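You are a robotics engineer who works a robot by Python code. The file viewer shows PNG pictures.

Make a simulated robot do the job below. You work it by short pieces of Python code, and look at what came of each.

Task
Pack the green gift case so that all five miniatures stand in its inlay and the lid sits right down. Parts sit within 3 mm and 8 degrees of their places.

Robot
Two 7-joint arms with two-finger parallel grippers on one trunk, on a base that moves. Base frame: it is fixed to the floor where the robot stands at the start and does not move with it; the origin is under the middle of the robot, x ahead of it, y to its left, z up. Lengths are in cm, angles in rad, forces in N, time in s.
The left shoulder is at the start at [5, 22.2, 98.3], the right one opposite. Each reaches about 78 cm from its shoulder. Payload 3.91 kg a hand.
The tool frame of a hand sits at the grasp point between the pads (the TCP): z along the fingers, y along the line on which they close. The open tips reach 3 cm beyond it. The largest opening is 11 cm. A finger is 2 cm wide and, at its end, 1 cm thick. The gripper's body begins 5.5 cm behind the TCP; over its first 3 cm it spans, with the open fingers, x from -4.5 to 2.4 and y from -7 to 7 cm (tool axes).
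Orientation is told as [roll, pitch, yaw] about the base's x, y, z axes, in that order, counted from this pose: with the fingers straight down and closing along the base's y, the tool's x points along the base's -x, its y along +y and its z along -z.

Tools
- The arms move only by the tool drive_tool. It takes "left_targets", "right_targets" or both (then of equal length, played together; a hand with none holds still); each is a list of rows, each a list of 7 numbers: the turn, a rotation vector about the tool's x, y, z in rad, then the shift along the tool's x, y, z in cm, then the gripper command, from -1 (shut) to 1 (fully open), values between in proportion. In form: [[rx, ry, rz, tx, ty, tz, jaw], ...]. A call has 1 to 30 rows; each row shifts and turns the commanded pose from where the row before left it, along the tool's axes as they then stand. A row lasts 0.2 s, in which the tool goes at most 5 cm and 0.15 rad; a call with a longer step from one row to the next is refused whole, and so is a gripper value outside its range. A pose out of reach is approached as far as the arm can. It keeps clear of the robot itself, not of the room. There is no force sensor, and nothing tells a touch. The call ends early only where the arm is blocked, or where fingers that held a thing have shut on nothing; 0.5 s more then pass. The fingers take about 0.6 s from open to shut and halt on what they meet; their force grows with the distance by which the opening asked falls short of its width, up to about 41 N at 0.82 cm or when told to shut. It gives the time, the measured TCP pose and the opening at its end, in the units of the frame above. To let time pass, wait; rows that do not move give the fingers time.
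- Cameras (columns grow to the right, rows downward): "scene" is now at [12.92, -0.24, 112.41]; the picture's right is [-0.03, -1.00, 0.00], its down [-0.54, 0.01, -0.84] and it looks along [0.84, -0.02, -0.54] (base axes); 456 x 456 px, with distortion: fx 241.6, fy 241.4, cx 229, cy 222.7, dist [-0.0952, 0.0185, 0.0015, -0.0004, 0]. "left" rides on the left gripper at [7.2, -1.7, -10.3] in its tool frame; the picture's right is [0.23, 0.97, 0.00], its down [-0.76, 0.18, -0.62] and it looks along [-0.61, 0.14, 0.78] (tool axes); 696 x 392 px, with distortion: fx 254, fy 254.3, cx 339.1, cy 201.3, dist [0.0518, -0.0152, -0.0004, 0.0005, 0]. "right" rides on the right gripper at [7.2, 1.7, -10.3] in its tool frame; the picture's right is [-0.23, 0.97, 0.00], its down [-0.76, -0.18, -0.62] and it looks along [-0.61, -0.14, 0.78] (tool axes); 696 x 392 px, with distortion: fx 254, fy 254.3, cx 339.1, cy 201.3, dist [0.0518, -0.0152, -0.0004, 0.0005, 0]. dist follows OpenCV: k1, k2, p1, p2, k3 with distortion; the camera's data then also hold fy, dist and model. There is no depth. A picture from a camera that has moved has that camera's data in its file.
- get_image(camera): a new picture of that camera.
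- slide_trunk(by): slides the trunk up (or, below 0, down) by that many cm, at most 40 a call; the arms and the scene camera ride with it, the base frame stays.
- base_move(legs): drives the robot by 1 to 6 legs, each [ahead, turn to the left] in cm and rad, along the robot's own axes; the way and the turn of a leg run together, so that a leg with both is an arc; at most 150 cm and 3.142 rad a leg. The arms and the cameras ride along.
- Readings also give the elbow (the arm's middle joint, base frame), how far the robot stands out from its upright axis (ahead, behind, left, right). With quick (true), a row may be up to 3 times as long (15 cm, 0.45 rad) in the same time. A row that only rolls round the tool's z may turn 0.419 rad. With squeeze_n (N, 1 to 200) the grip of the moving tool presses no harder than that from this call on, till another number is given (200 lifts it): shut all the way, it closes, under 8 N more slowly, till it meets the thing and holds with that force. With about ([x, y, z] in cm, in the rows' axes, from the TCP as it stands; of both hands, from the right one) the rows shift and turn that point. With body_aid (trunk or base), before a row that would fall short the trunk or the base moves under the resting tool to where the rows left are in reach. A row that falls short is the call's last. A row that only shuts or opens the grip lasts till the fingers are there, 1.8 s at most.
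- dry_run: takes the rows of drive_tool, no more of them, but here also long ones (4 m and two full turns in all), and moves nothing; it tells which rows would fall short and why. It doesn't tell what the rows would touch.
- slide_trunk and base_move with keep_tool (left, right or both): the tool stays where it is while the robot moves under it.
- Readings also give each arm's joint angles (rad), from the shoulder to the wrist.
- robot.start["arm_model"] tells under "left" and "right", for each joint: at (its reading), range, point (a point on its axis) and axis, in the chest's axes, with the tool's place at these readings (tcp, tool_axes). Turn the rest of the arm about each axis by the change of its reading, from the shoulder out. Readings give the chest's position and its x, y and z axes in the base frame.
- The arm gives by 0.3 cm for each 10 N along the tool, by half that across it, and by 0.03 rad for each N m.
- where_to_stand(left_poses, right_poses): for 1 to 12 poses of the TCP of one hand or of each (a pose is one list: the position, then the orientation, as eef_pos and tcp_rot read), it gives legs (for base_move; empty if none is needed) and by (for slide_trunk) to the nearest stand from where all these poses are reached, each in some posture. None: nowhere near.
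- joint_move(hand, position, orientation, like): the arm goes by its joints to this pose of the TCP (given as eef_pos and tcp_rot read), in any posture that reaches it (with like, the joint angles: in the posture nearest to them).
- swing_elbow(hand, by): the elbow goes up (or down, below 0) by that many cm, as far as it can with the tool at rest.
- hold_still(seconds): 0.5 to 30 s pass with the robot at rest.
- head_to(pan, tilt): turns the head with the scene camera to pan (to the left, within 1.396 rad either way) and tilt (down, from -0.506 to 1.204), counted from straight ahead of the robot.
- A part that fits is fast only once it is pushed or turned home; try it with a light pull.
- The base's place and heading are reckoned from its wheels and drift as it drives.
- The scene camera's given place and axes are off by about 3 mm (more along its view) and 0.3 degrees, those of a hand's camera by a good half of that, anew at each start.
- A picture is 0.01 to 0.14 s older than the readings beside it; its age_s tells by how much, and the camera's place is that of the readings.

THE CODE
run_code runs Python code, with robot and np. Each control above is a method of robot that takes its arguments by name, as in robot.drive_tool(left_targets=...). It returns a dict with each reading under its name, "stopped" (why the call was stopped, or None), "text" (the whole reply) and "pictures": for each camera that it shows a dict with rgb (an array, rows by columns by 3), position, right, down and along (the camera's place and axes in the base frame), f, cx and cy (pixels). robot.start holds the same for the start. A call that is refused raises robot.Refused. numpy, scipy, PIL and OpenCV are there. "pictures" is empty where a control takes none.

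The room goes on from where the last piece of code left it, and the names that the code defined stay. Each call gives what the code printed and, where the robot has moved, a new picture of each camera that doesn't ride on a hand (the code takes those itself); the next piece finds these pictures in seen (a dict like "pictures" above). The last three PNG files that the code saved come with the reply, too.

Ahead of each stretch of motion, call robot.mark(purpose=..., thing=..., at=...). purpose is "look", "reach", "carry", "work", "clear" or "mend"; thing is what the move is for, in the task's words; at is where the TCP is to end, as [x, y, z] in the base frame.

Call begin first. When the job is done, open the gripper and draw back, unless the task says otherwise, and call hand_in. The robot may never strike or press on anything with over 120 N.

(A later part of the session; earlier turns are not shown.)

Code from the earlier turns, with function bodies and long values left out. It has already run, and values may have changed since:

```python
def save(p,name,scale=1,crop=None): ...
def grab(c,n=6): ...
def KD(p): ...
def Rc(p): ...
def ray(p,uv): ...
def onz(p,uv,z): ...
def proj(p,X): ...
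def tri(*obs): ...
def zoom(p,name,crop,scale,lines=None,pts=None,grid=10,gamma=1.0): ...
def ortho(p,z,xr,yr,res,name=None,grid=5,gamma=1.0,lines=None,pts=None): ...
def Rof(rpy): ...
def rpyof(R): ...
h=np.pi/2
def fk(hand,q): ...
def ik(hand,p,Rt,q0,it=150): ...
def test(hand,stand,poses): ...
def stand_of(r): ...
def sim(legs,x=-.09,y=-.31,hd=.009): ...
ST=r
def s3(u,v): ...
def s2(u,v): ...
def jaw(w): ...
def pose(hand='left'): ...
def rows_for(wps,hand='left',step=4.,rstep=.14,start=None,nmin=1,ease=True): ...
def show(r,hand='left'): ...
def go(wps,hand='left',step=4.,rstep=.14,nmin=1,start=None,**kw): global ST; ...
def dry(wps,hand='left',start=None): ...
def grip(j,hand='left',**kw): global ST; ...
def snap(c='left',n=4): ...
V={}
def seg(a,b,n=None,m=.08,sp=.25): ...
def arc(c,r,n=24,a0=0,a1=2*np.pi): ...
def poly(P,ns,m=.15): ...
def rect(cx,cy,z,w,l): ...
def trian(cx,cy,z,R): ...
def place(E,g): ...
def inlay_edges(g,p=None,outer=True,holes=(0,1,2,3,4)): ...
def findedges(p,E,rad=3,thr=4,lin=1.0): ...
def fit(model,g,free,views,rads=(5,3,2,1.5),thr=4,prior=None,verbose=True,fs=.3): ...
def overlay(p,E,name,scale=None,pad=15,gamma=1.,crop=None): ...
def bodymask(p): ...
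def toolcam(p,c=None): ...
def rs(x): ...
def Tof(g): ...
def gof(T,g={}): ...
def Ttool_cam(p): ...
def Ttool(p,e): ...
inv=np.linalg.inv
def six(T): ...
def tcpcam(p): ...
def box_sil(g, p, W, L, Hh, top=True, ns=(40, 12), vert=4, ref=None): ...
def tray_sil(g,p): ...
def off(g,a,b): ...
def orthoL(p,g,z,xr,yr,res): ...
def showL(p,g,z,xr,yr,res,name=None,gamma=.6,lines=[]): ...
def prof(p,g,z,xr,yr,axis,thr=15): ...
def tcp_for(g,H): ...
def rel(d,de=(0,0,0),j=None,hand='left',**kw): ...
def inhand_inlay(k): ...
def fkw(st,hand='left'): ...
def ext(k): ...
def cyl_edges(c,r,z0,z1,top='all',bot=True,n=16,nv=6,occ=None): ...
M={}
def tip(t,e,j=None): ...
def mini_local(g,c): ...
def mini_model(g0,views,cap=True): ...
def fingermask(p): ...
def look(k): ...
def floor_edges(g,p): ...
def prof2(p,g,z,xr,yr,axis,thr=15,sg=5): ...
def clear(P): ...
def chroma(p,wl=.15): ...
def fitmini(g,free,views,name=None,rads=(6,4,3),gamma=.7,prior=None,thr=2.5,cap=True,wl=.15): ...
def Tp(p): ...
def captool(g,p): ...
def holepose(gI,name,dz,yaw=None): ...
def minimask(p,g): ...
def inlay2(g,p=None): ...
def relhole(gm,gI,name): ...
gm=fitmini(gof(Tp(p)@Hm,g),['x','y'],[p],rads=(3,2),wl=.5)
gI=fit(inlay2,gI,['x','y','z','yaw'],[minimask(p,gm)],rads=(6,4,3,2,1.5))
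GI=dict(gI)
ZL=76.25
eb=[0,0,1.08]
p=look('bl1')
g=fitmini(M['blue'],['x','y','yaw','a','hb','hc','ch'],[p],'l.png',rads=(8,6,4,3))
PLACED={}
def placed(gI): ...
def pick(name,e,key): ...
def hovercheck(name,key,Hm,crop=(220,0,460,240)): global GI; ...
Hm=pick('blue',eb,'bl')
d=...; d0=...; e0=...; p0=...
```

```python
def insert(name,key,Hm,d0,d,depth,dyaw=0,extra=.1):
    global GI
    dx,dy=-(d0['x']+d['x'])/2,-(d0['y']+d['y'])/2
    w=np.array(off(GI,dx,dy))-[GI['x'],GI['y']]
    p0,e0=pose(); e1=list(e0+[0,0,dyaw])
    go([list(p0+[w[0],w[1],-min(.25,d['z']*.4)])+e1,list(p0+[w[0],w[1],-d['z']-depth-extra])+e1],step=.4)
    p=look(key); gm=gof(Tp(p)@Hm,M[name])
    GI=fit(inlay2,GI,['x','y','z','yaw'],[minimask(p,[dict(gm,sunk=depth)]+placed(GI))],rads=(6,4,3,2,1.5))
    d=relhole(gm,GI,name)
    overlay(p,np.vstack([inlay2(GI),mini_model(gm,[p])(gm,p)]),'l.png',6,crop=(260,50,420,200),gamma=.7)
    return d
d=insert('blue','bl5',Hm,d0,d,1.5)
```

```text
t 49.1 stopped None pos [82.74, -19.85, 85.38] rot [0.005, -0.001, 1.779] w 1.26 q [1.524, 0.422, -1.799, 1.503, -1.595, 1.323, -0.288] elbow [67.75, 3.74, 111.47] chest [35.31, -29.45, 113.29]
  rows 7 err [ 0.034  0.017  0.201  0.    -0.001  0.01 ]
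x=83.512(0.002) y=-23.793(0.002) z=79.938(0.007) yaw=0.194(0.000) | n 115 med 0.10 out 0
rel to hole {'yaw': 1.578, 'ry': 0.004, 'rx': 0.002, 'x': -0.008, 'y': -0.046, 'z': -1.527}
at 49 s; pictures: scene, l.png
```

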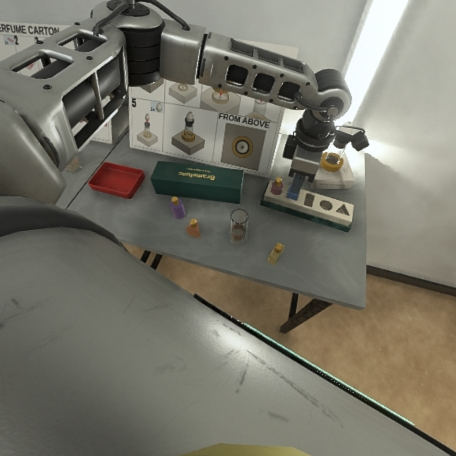

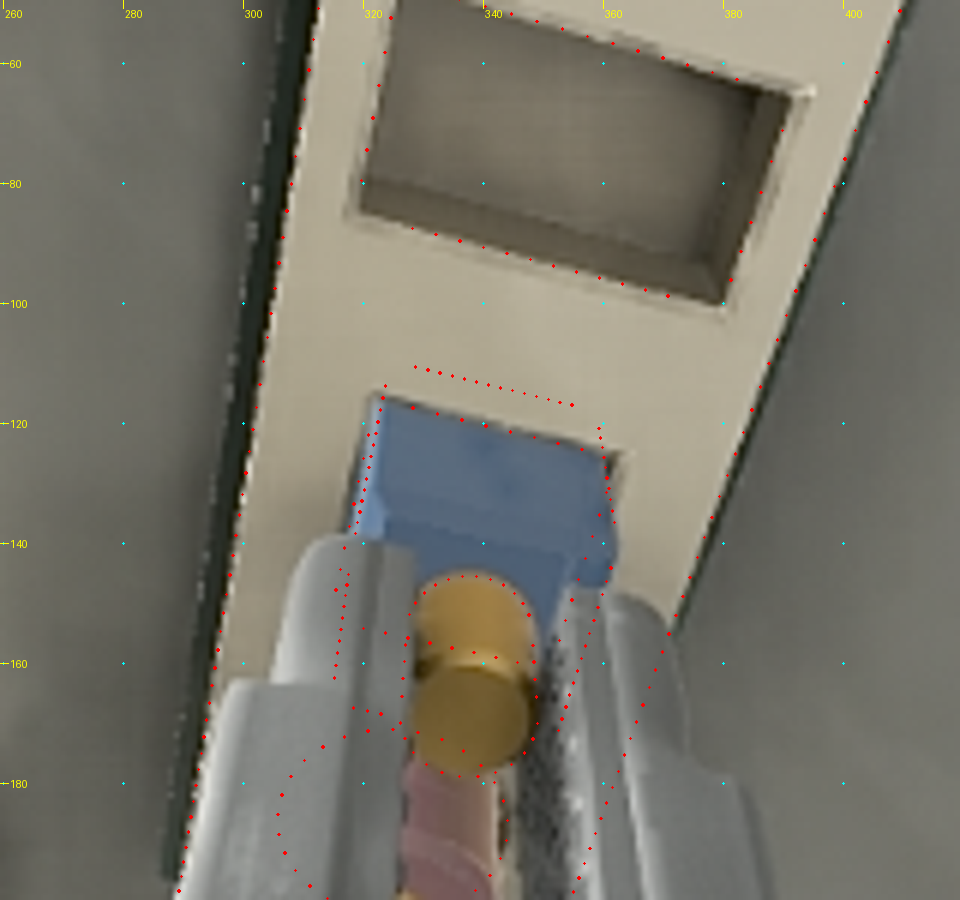

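```python
PLACED['blue']=1.5; GI['z']=79.87
p0,e0=pose()
robot.mark(purpose='clear',thing='blue miniature',at=list(p0+[0,0,3]))
grip(jaw(2.8))
ey=[0,0,1.54]
robot.mark(purpose='reach',thing='yellow miniature',at=[68,-23.35,83])
go([list(p0+[-.3,0,2.8])+list(e0),[74,-22,88.3,0,0,1.62],tip([68.05,-23.35,82.8],ey)],step=3)
p=look('ye1')
M['yellow'].update(a=3.5,b=1.7,hb=3.3,ch=.13,hc=1.75,x=68.05)
g=fitmini(M['yellow'],['x','y','yaw','a','b','hb'],[p],'l.png',rads=(8,6,4,3))
save(p,'l2.png',2)
```

```text
t 49.7 stopped None pos [82.68, -20.0, 85.36] rot [0.003, -0.001, 1.779] w 2.76 q [1.522, 0.421, -1.801, 1.503, -1.597, 1.321, -0.288] elbow [67.75, 3.74, 111.47] chest [35.32, -29.45, 113.28]
t 52.3 stopped None pos [68.12, -23.17, 85.7] rot [0.001, -0.002, 1.537] w 2.76 q [1.541, 0.461, -1.855, 2.063, -1.738, 1.325, 0.005] elbow [67.34, 4.71, 111.65] chest [35.34, -29.53, 113.54]
  rows 8 err [ 0.07   0.18  -0.1    0.001 -0.002 -0.003]
x=67.984(0.004) y=-23.310(0.013) yaw=-0.031(0.004) a=3.592(0.008) b=1.610(0.025) hb=3.526(0.029) | n 93 med 0.13 out 10
at 52 s; pictures: scene, l.png, l2.png
```

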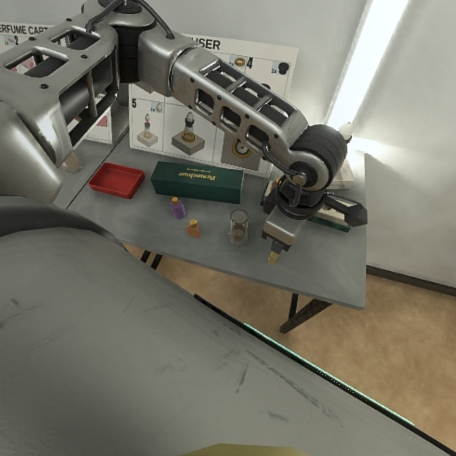

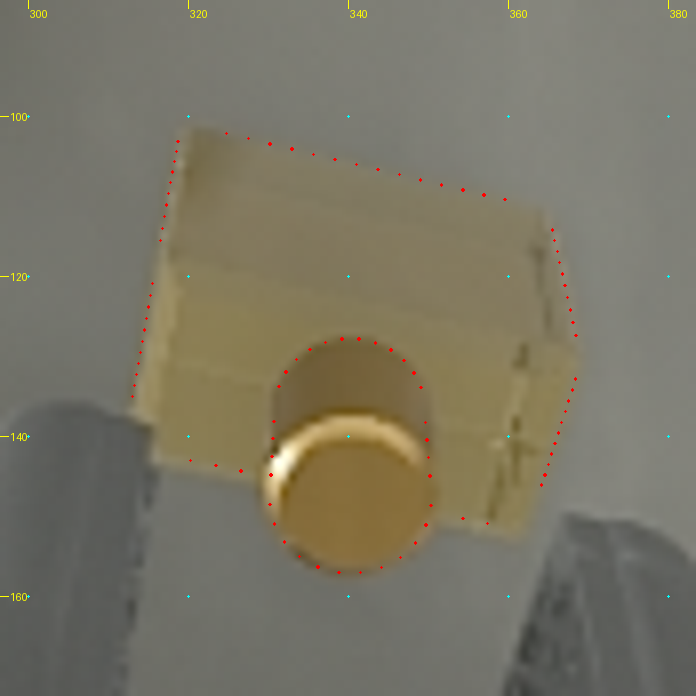

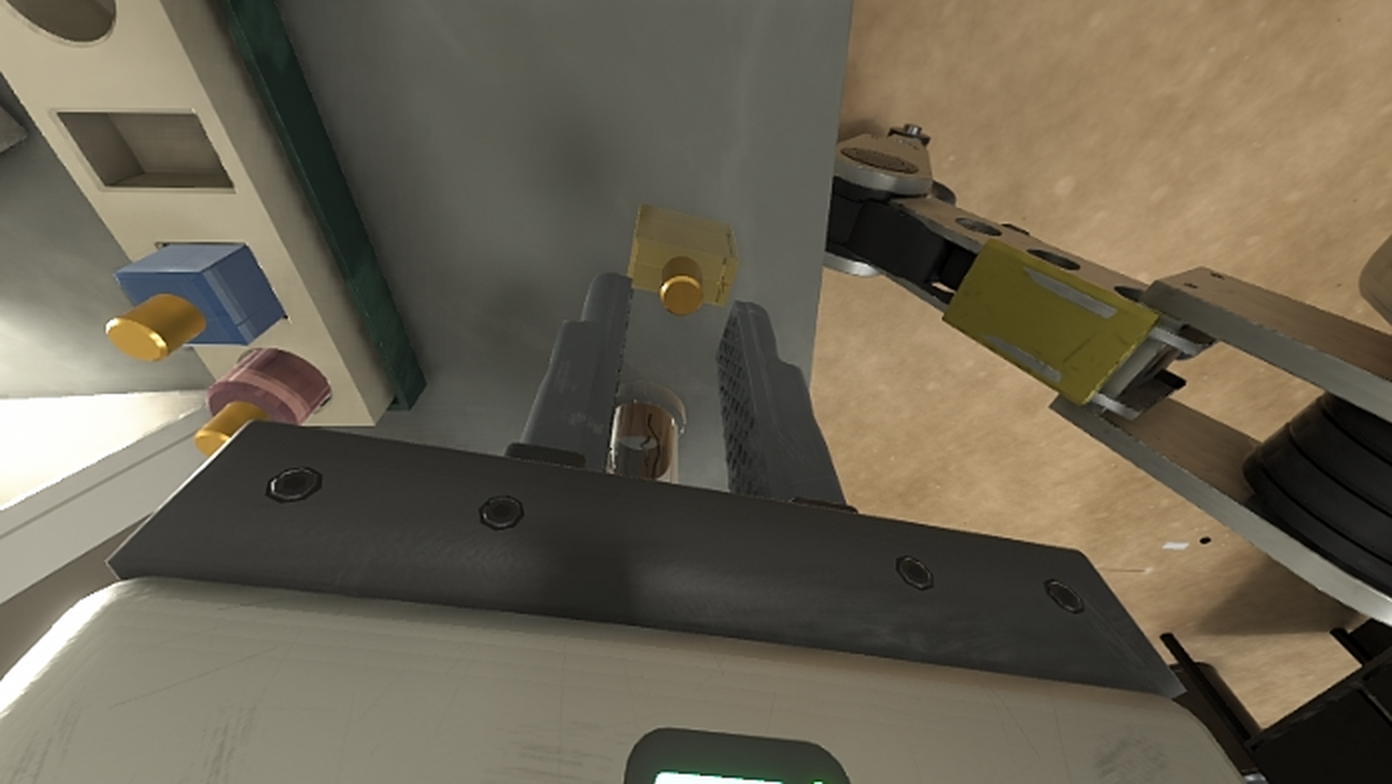

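```python
g=fitmini(dict(g,a=3.56,b=1.7,hb=3.45),['x','y','yaw'],[p],rads=None); M['yellow']=g
Hm=pick('yellow',ey,'ye')
if Hm is not None:
    tg=tcp_for(holepose(GI,'yellow',.65,GI['yaw']),Hm); print(tg)
    robot.mark(purpose='carry',thing='yellow miniature',at=list(tg[:3]-[0,0,2.1]))
    p0,e0=pose()
    go([list(p0+[1,0,3.5])+list(e0+[0,0,.02]),list(tg[:3]+[-5,-.2,1.3])+list(tg[3:]-[0,0,.04]),tg],step=2.5)
    d0,d=hovercheck('yellow','ye4',Hm)
```

```text
x=67.962(0.006) y=-23.269(0.007) yaw=-0.036(0.008) | n 92 med 0.25 out 7
t 53.6 stopped None pos [67.97, -23.32, 83.13] rot [0.002, -0.002, 1.544] w 2.76 q [1.489, 0.442, -1.888, 2.033, -1.801, 1.293, 0.023] elbow [67.35, 4.17, 110.56] chest [35.34, -29.54, 113.54]
  rows 4 err [ 0.008 -0.051 -0.05   0.002 -0.002  0.004]
x=67.970(0.011) y=-23.241(0.012) yaw=-0.042(0.019) | n 71 med 0.30 out 3
cap in tool [[-0.072 -0.005  3.3  ]
 [-0.076 -0.001  1.6  ]]
t 54.9 stopped None pos [67.97, -23.3, 83.14] rot [0.002, -0.002, 1.544] w 1.26 q [1.489, 0.442, -1.888, 2.033, -1.801, 1.293, 0.023] elbow [67.35, 4.17, 110.56] chest [35.34, -29.54, 113.54]
x=67.986(0.011) y=-23.234(0.009) yaw=-0.034(0.010) | n 49 med 0.26 out 3
cap in tool [[-0.06  -0.021  3.31 ]
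 [-0.064 -0.017  1.61 ]]
[ 83.511 -23.861  87.41    0.002  -0.002   1.772]
t 57.2 stopped None pos [83.44, -24.03, 87.47] rot [0.003, -0.002, 1.764] w 1.26 q [1.55, 0.304, -1.765, 1.415, -1.555, 1.374, -0.283] elbow [68.9, 0.2, 112.34] chest [35.48, -29.66, 113.28]
  rows 9 err [-0.071 -0.169  0.06   0.001  0.    -0.008]
x=83.504(0.013) y=-24.036(0.013) yaw=0.192(0.015) | n 58 med 0.39 out 16
x=83.517(0.001) y=-23.906(0.002) z=79.819(0.005) yaw=0.197(0.000) | n 126 med 0.07 out 2
rel to hole {'yaw': -0.011, 'ry': 0.001, 'rx': -0.0, 'x': -0.093, 'y': -0.039, 'z': 0.761}
rel to hole {'yaw': -0.005, 'ry': 0.001, 'rx': -0.0, 'x': -0.039, 'y': -0.125, 'z': 0.761}
at 57 s; pictures: scene, l.png, l2.png
```

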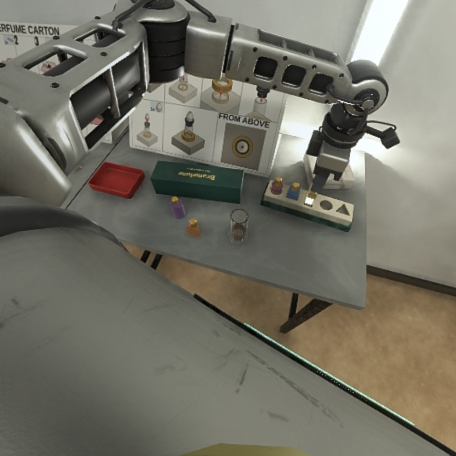

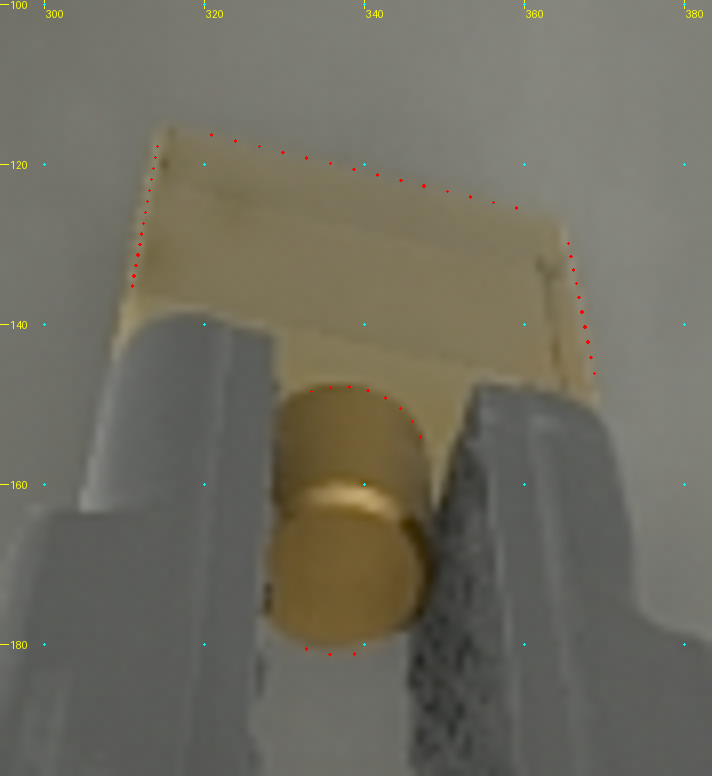

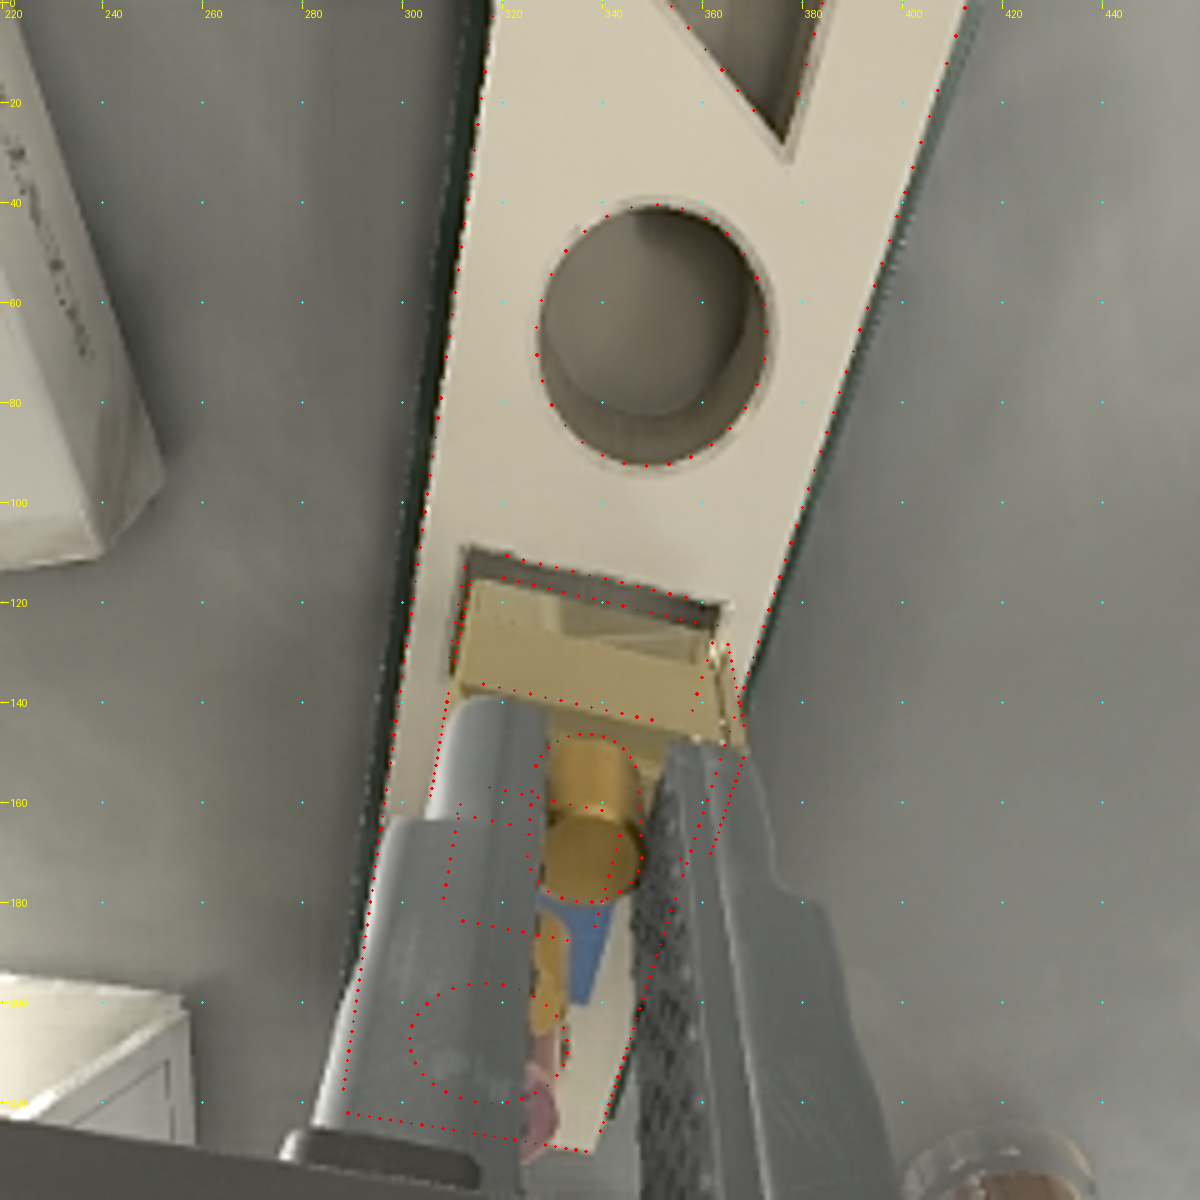

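```python
d=insert('yellow','ye5',Hm,d0,dict(d,x=-.06,y=-.08),1.5,dyaw=.005,extra=.05)
```

```text
t 58.8 stopped None pos [83.64, -23.95, 85.27] rot [0.002, 0.001, 1.771] w 1.26 q [1.511, 0.297, -1.782, 1.391, -1.585, 1.335, -0.283] elbow [69.01, 0.3, 110.85] chest [35.47, -29.67, 113.28]
  rows 7 err [ 0.137  0.006  0.111 -0.001  0.003  0.002]
x=83.587(0.001) y=-23.919(0.002) z=79.822(0.005) yaw=0.193(0.000) | n 108 med 0.07 out 0
rel to hole {'yaw': -0.0, 'ry': -0.0, 'rx': -0.003, 'x': 0.059, 'y': 0.005, 'z': -1.442}
at 59 s; pictures: scene, l.png
```

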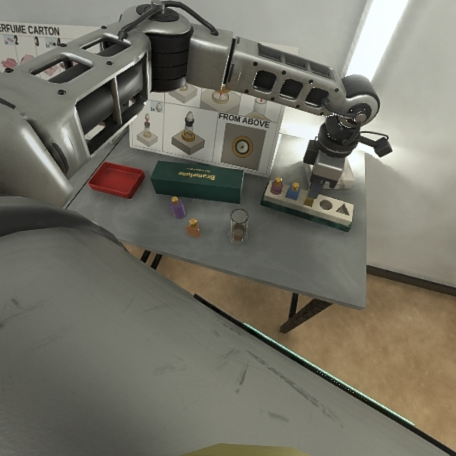

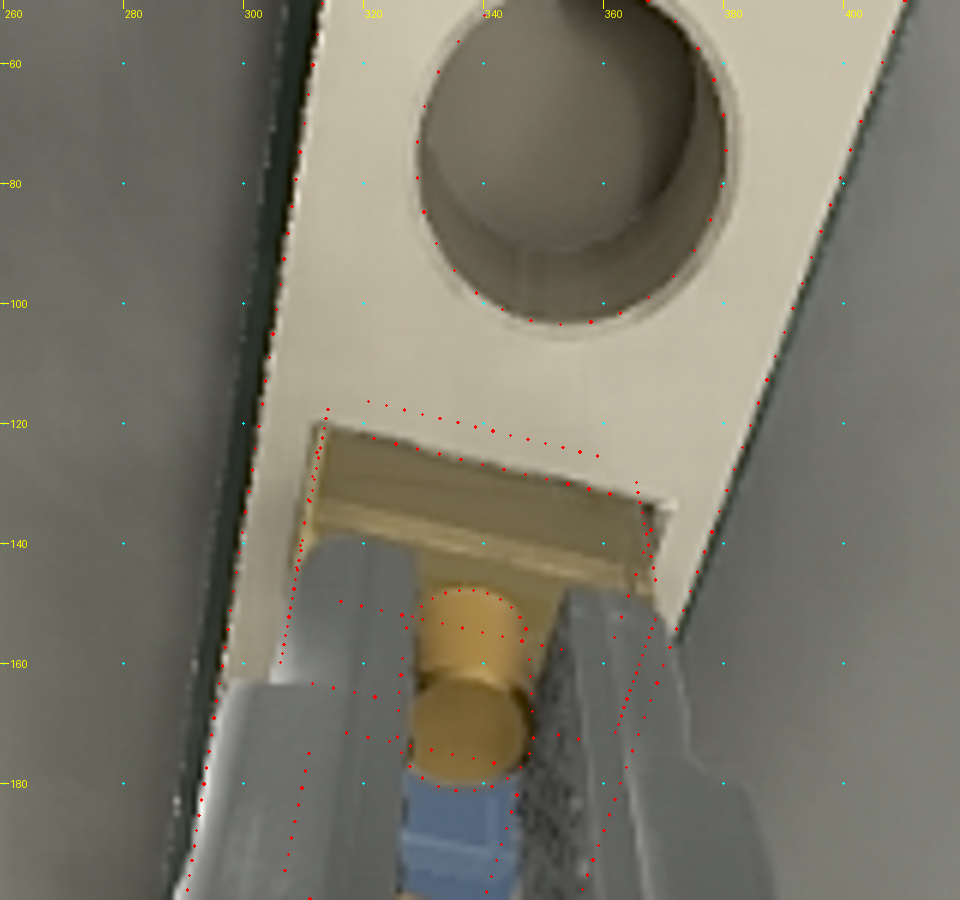

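```python
PLACED['yellow']=1.5; GI.update(x=83.55,y=-23.9,z=79.83,yaw=.194)
M['purple']=dict(shape='round',x=65.75,y=1.2,z=76.05,yaw=0,a=1.35,hb=4.25,rc=.63,hc=1.72,ch=.17,rx=0,ry=0)
p0,e0=pose(); eu=[0,0,1.65]
path=[list(p0+[-.3,.2,3.2])+list(e0),[75,-13,91,0,0,1.72],[67,-1,89.5,0,0,1.66],tip([65.75,1.2,83.8],eu)]
dry(path)
robot.mark(purpose='clear',thing='yellow miniature',at=list(p0+[0,0,3]))
grip(jaw(2.8))
robot.mark(purpose='reach',thing='purple miniature',at=[65.75,1.2,83.8])
go(path,step=3.5)
p=look('pu1')
g=fitmini(M['purple'],['x','y','a','hb'],[p],'l.png',rads=(8,6,4,3))
save(p,'l2.png',2)
```

```text
10 every row is in reach
t 59.4 stopped None pos [83.56, -23.78, 85.17] rot [0.002, 0.001, 1.771] w 2.78 q [1.508, 0.297, -1.784, 1.395, -1.588, 1.332, -0.279] elbow [69.01, 0.04, 110.87] chest [35.48, -29.66, 113.27]
t 62.3 stopped None pos [65.64, 1.07, 86.8] rot [-0.002, -0.001, 1.65] w 2.78 q [1.587, 1.391, -1.894, 2.286, -1.775, 1.339, -0.59] elbow [46.82, 21.84, 113.0] chest [35.37, -29.53, 113.32]
  rows 12 err [-0.11  -0.13   0.    -0.002 -0.001  0.   ]
x=65.740(0.006) y=1.172(0.011) a=1.406(0.008) hb=4.399(0.031) | n 67 med 0.16 out 13
at 62 s; pictures: scene, l.png, l2.png
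```

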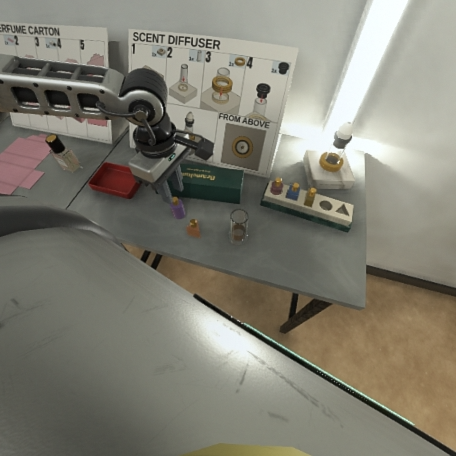

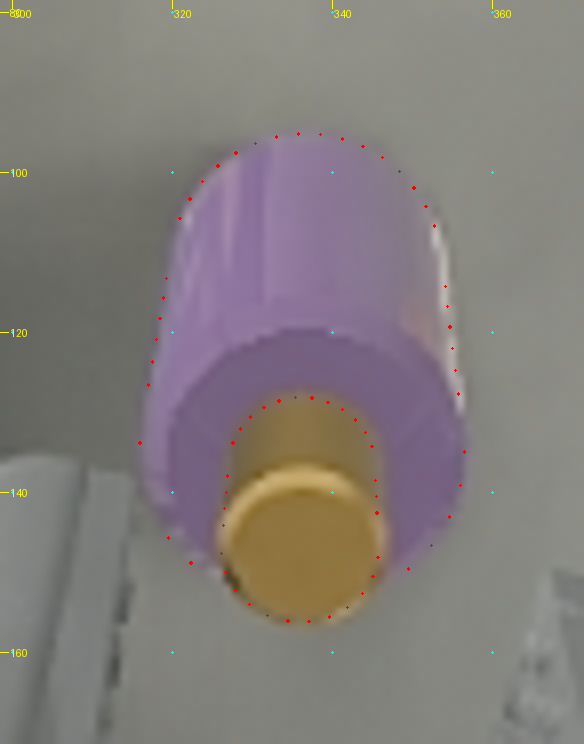

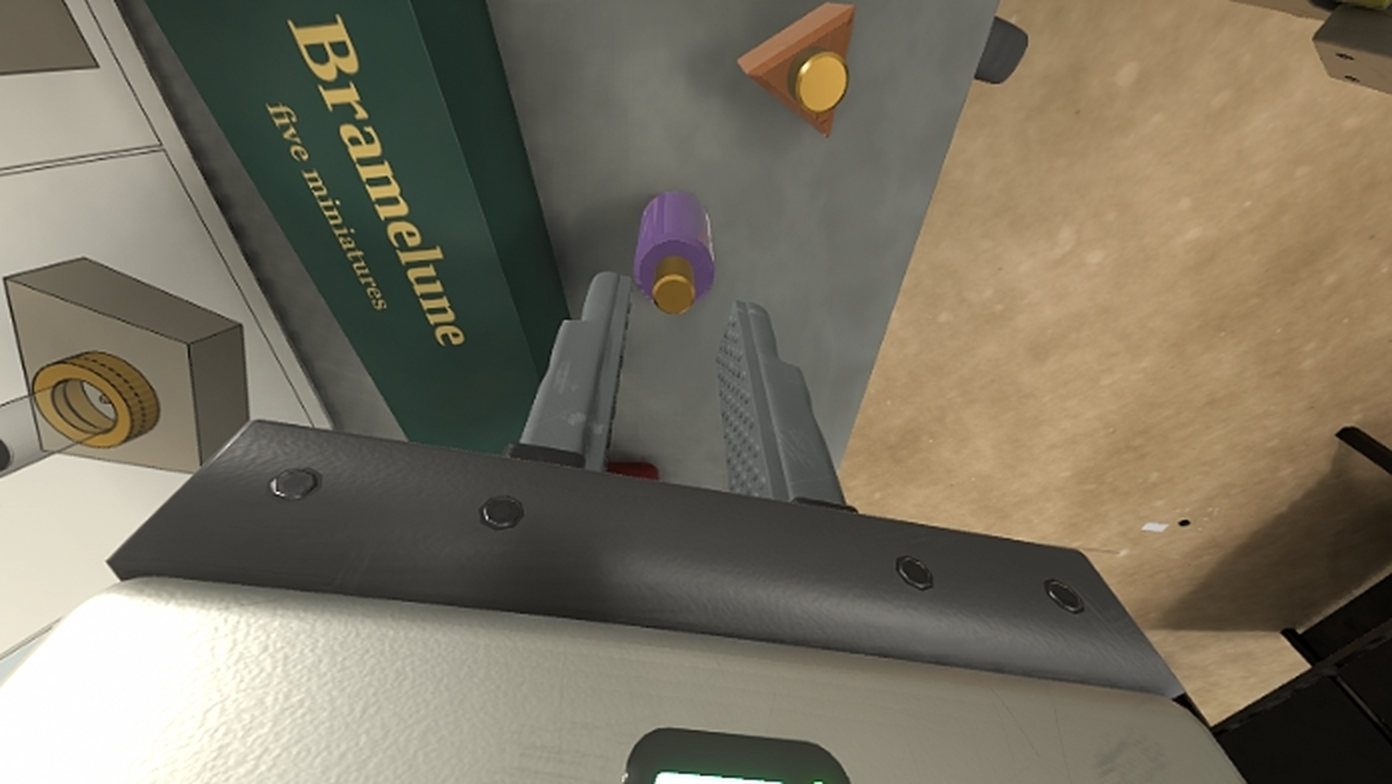

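```python
M['orange']=dict(shape='tri',x=63.8,y=-5.3,z=76.15,yaw=.1,a=1.8,hb=3.4,rc=.63,hc=1.75,ch=.13,rx=0,ry=0)
print([onz(p,s2(*uv),z) for uv,z in [((737,63),76.15),((827,3),76.15),((855,5),79.55),((830,137),79.55)]])
g=fitmini(dict(g,z=76.15,a=1.385,hb=4.33,hc=1.75,ch=.13),['x','y','hb'],[p],rads=None); M['purple']=g
Hm=pick('purple',eu,'pu')
if Hm is not None:
    tg=tcp_for(holepose(GI,'purple',.7,.115),Hm); print(tg)
    robot.mark(purpose='carry',thing='purple miniature',at=list(tg[:3]-[0,0,3.2]))
    p0,e0=pose()
    go([list(p0+[.3,-.3,6.5])+list(e0),[72,-8,93.6,0,0,1.68],[80,-23,93,0,0,1.74],list(tg[:3]+[-.8,0,2])+list(tg[3:]),tg],step=3)
    d0,d=hovercheck('purple','pu4',Hm)
```

```text
[array([65.364, -4.753, 76.15 ]), array([63.221, -7.048, 76.15 ]), array([63.237, -7.069, 79.55 ]), array([62.33 , -4.089, 79.55 ])]
x=65.747(0.009) y=1.118(0.011) hb=4.393(0.030) | n 68 med 0.25 out 7
t 63.5 stopped None pos [65.83, 1.18, 84.06] rot [-0.002, -0.003, 1.65] w 2.78 q [1.518, 1.361, -1.925, 2.244, -1.845, 1.265, -0.579] elbow [47.29, 21.5, 112.14] chest [35.37, -29.53, 113.32]
  rows 4 err [ 0.083  0.062  0.037 -0.002 -0.003  0.   ]
x=65.734(0.007) y=1.117(0.006) | n 61 med 0.21 out 5
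cap in tool [[0.066 0.107 3.387]
 [0.061 0.104 1.687]]
t 64.9 stopped None pos [65.81, 1.17, 84.04] rot [-0.002, -0.003, 1.65] w 1.29 q [1.517, 1.361, -1.925, 2.244, -1.845, 1.264, -0.579] elbow [47.29, 21.5, 112.14] chest [35.37, -29.53, 113.32]
x=65.832(0.013) y=1.130(0.009) | n 37 med 0.25 out 3
cap in tool [[ 0.052 -0.012  3.367]
 [ 0.047 -0.016  1.667]]
[ 84.294 -27.787  88.42   -0.002  -0.003   1.765]
t 68.5 stopped None pos [84.33, -27.79, 88.41] rot [0.004, -0.005, 1.768] w 1.29 q [1.566, 0.169, -1.763, 1.281, -1.52, 1.389, -0.281] elbow [69.44, -3.92, 112.45] chest [35.37, -29.58, 113.24]
  rows 16 err [ 0.036 -0.003 -0.01   0.006 -0.002  0.003]
x=84.318(0.007) y=-27.863(0.007) | n 37 med 0.19 out 3
x=83.471(0.002) y=-23.799(0.001) z=79.886(0.009) yaw=0.195(0.000) | n 135 med 0.08 out 0
rel to hole {'yaw': -0.077, 'ry': 0.006, 'rx': 0.002, 'x': 0.041, 'y': -0.108, 'z': 0.634}
rel to hole {'yaw': -0.077, 'ry': 0.006, 'rx': 0.002, 'x': 0.043, 'y': -0.152, 'z': 0.634}
at 69 s; pictures: scene, l.png, l2.png
```

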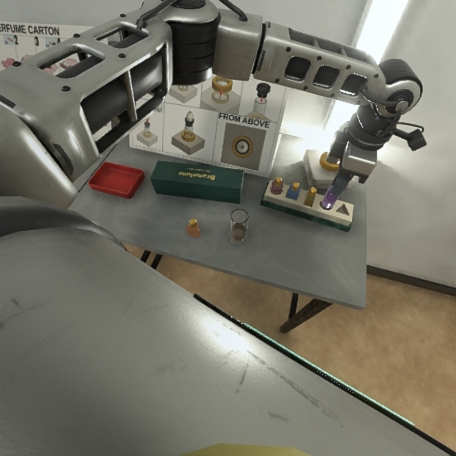

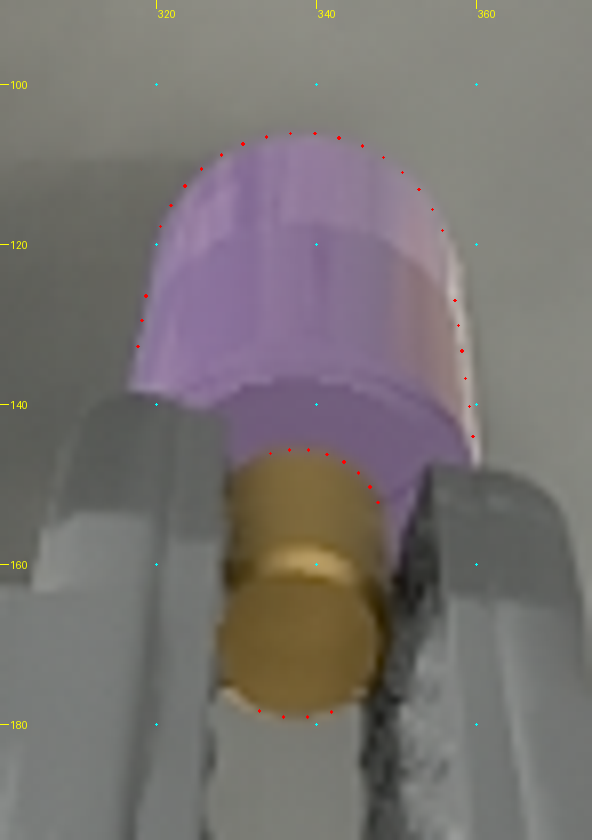

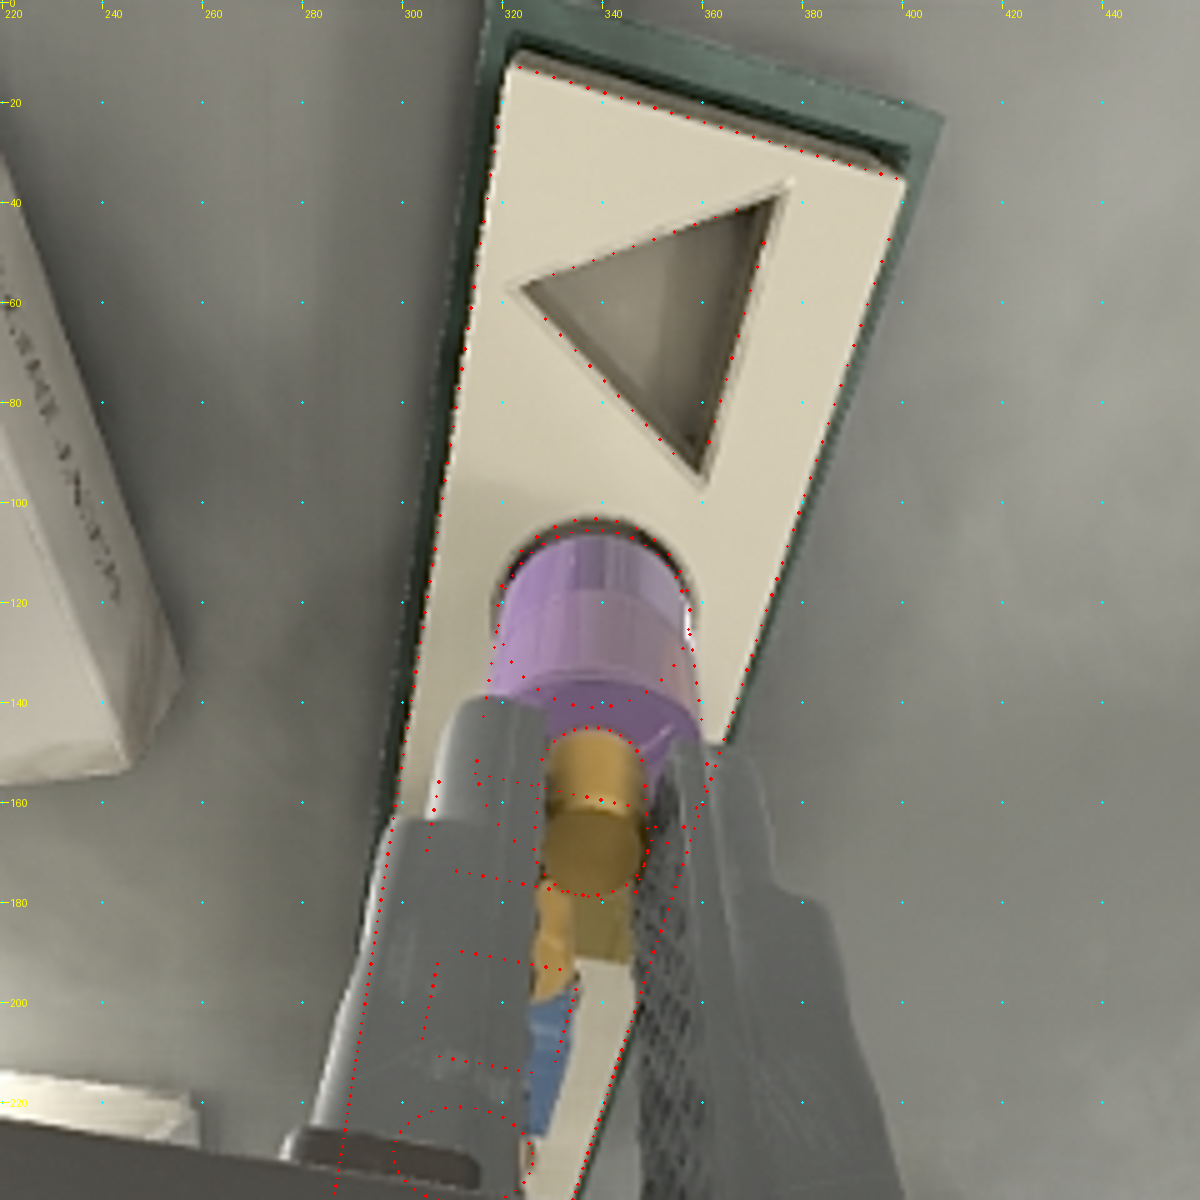

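```python
GIv={'pu4':dict(GI)}
d=insert('purple','pu5',Hm,d0,dict(d,y=-.12),2.5,extra=.1)
GIv['pu5']=dict(GI)
```

```text
t 70.9 stopped None pos [84.39, -27.64, 85.27] rot [0.001, -0.004, 1.768] w 1.29 q [1.51, 0.162, -1.791, 1.26, -1.559, 1.337, -0.286] elbow [69.47, -4.23, 111.3] chest [35.36, -29.59, 113.24]
  rows 10 err [ 0.123  0.046  0.094 -0.003  0.001  0.   ]
x=83.569(0.004) y=-23.803(0.002) z=79.921(0.009) yaw=0.194(0.000) | n 112 med 0.10 out 0
rel to hole {'yaw': -0.076, 'ry': 0.003, 'rx': 0.001, 'x': 0.06, 'y': 0.043, 'z': -2.541}
at 71 s; pictures: scene, l.png
```

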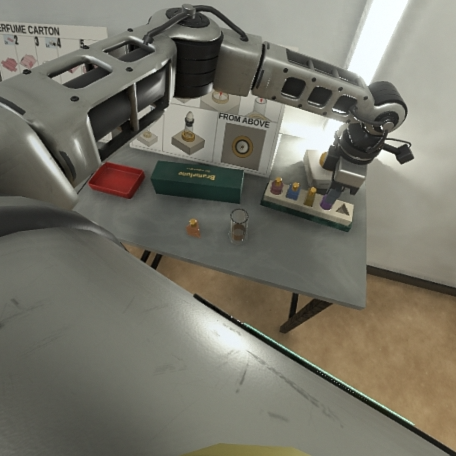

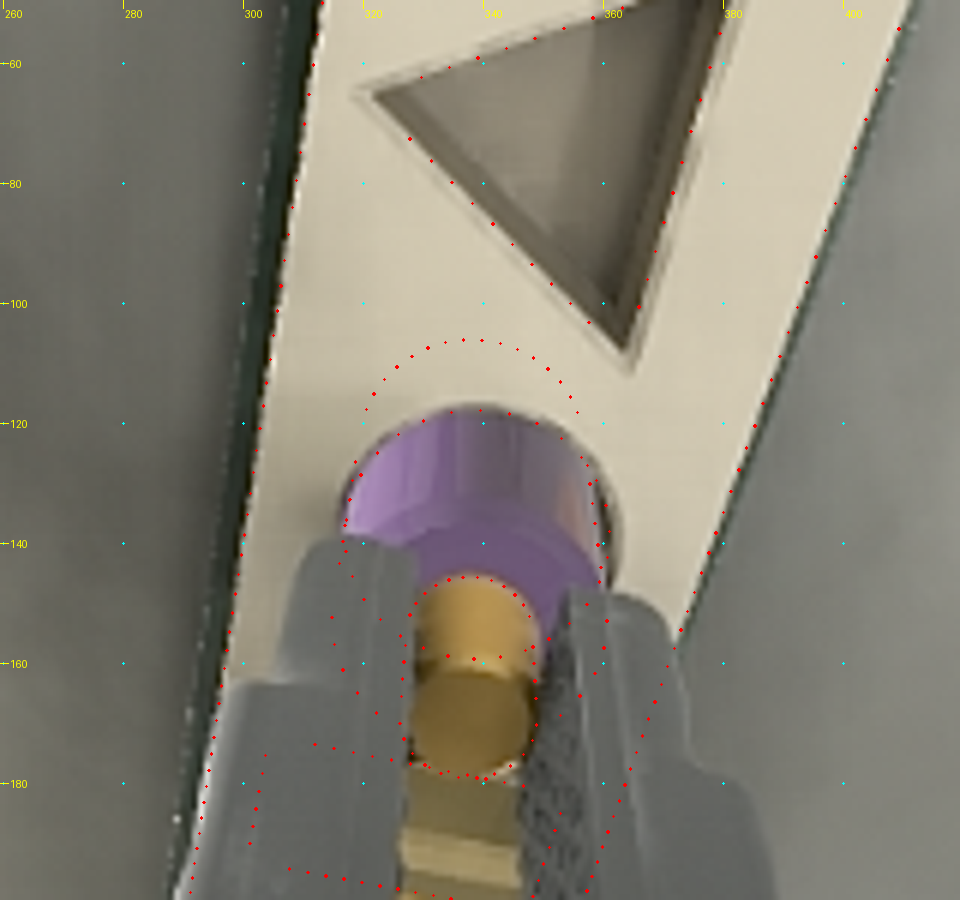

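```python
PLACED['purple']=2.5; GI.update(x=83.52,y=-23.8,z=79.9,yaw=.1945)
M['orange'].update(x=63.64,y=-5.3,yaw=.3)
M['orange']=fitmini(M['orange'],['x','y','yaw','a'],[V['pu1']],'l3.png',rads=(4,3),cap=False)
p0,e0=pose(); eo=[0,0,M['orange']['yaw']+h]
path=[list(p0+[-.3,.2,3.2])+list(e0),[75,-17,91,0,0,1.8],[65.5,-7.3,90.5,0,0,1.86],tip([63.64,-5.3,82.9],eo)]
dry(path)
robot.mark(purpose='clear',thing='purple miniature',at=list(p0+[0,0,3]))
grip(jaw(2.8))
robot.mark(purpose='reach',thing='orange miniature',at=[63.64,-5.3,83.1])
go(path,step=3.5)
p=look('or1')
g=fitmini(M['orange'],['x','y','yaw','a','hb'],[p],'l.png',rads=(8,6,4,3))
save(p,'l2.png',2)
```

```text
x=63.704(0.002) y=-5.338(0.001) yaw=0.280(0.001) a=1.877(0.002) | n 44 med 0.07 out 0
11 every row is in reach
t 71.5 stopped None pos [84.39, -27.64, 85.27] rot [0.001, -0.004, 1.768] w 2.78 q [1.51, 0.162, -1.792, 1.258, -1.559, 1.337, -0.286] elbow [69.47, -4.23, 111.3] chest [35.36, -29.59, 113.24]
t 74.4 stopped None pos [63.6, -5.25, 85.74] rot [0.002, 0.0, 1.855] w 2.78 q [1.564, 1.201, -1.946, 2.391, -1.857, 1.316, -0.075] elbow [52.0, 20.07, 112.69] chest [35.39, -29.53, 113.46]
  rows 12 err [-0.04   0.05  -0.16   0.002  0.     0.004]
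x=63.718(0.003) y=-5.261(0.004) yaw=0.284(0.003) a=1.812(0.004) hb=3.500(0.012) | n 79 med 0.10 out 7
at 74 s; pictures: scene, l3.png, l.png, l2.png
```

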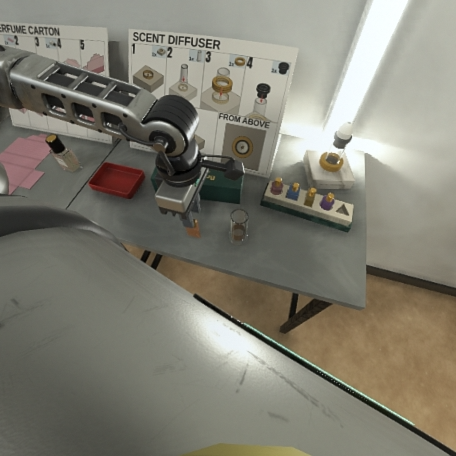

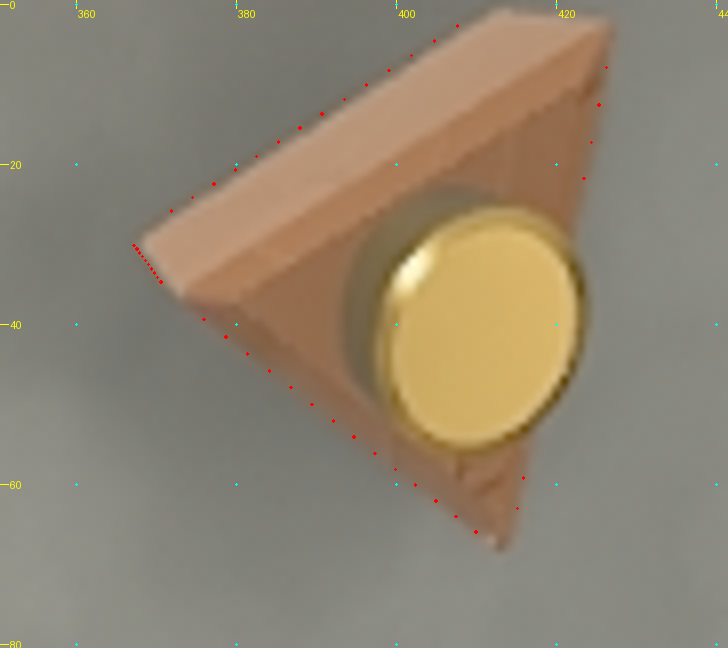

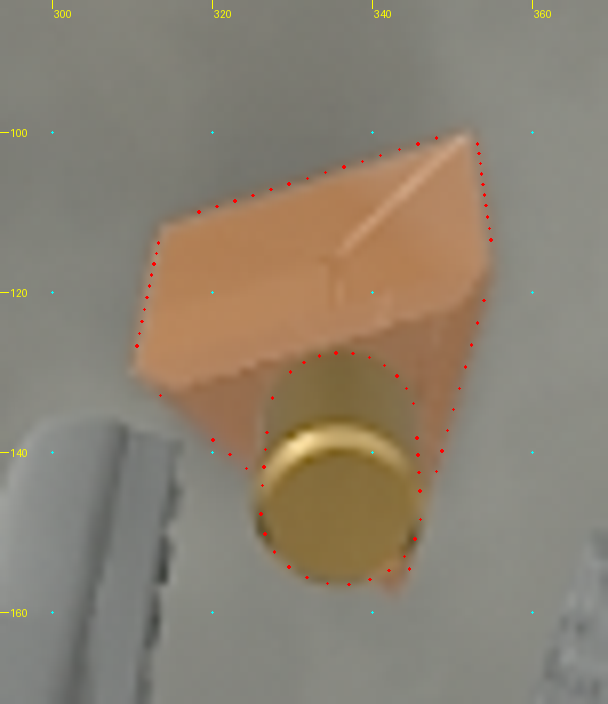

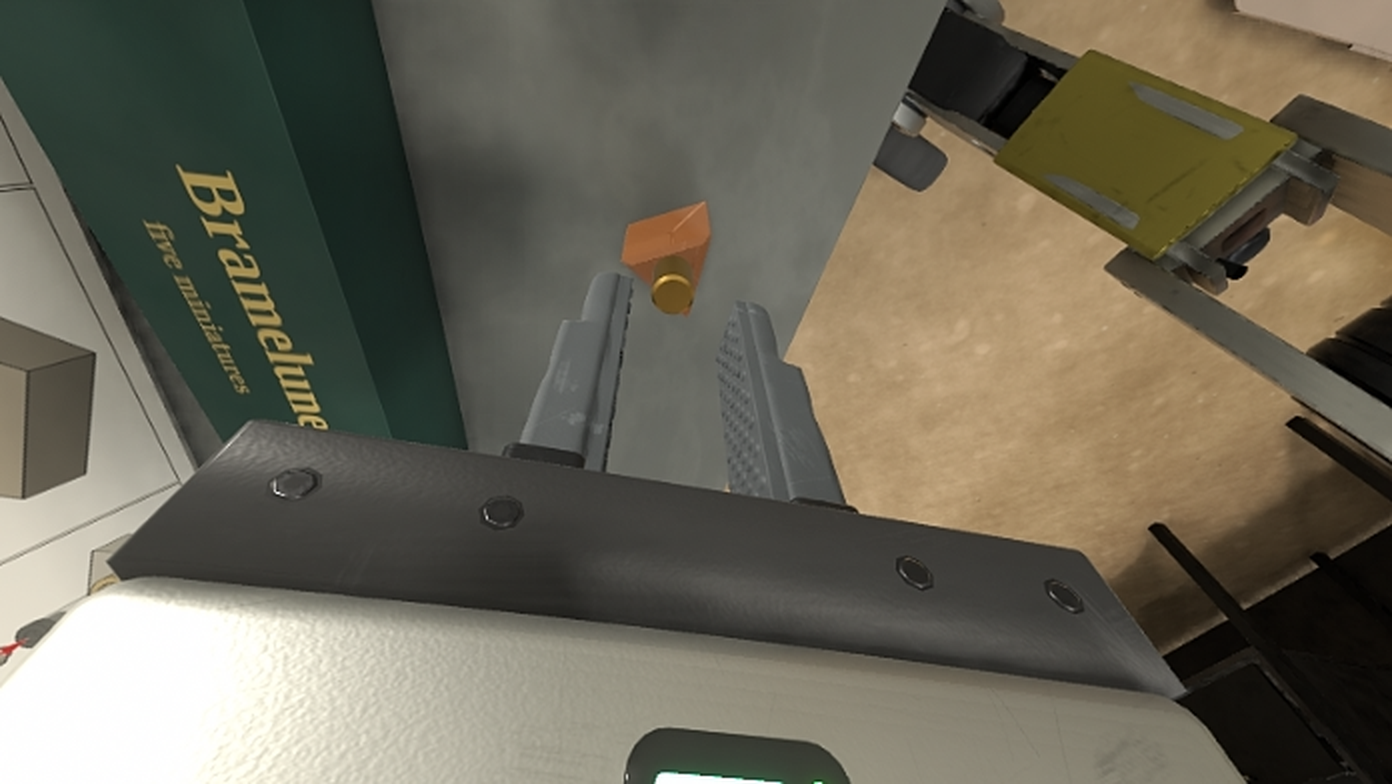

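```python
M['orange']=dict(g,hb=3.47)
eo=[0,0,g['yaw']+h]
Hm=pick('orange',eo,'or')
if Hm is not None:
    tg=tcp_for(holepose(GI,'orange',.65,GI['yaw']),Hm); print(tg)
    robot.mark(purpose='carry',thing='orange miniature',at=list(tg[:3]-[0,0,2.2]))
    p0,e0=pose()
    go([list(p0+[1.3,-.3,6])+list(e0),[71.5,-11.5,93.8,0,0,1.83],[80.5,-27,91.8,0,0,1.78],list(tg[:3]+[-.9,-.1,1.8])+list(tg[3:]),tg],step=3)
    d0,d=hovercheck('orange','or4',Hm)
```

```text
t 75.6 stopped None pos [63.52, -5.32, 83.1] rot [0.002, 0.0, 1.855] w 2.78 q [1.531, 1.166, -2.016, 2.351, -1.932, 1.248, -0.054] elbow [52.79, 19.53, 111.89] chest [35.39, -29.53, 113.44]
  rows 4 err [-0.198 -0.059  0.     0.002  0.     0.001]
x=63.590(0.006) y=-5.305(0.008) yaw=0.277(0.008) | n 68 med 0.20 out 6
cap in tool [[ 0.005 -0.078  3.35 ]
 [ 0.005 -0.075  1.65 ]]
t 77.2 stopped None pos [63.52, -5.29, 83.09] rot [-0.003, 0.008, 1.853] w 1.27 q [1.529, 1.175, -2.016, 2.354, -1.937, 1.241, -0.059] elbow [52.47, 19.45, 111.69] chest [35.39, -29.53, 113.44]
x=63.603(0.009) y=-5.303(0.008) yaw=0.267(0.009) | n 48 med 0.20 out 2
cap in tool [[ 0.009 -0.066  3.34 ]
 [ 0.022 -0.071  1.64 ]]
[ 84.985 -31.63   87.49   -0.003   0.008   1.78 ]
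t 80.9 stopped None pos [85.08, -31.74, 87.3] rot [0.002, -0.001, 1.774] w 1.26 q [1.534, 0.026, -1.772, 1.11, -1.511, 1.375, -0.3] elbow [69.54, -8.02, 111.73] chest [35.35, -29.52, 113.32]
  rows 16 err [ 0.095 -0.11  -0.19   0.005 -0.009 -0.006]
x=85.093(0.009) y=-31.731(0.009) yaw=0.230(0.010) | n 48 med 0.24 out 10
x=83.472(0.003) y=-23.802(0.002) z=79.932(0.008) yaw=0.195(0.000) | n 55 med 0.05 out 0
rel to hole {'yaw': -0.007, 'ry': 0.005, 'rx': 0.009, 'x': 0.08, 'y': -0.072, 'z': 0.428}
rel to hole {'yaw': 0.035, 'ry': 0.005, 'rx': 0.009, 'x': 0.053, 'y': -0.093, 'z': 0.428}
at 81 s; pictures: scene, l.png, l2.png
```

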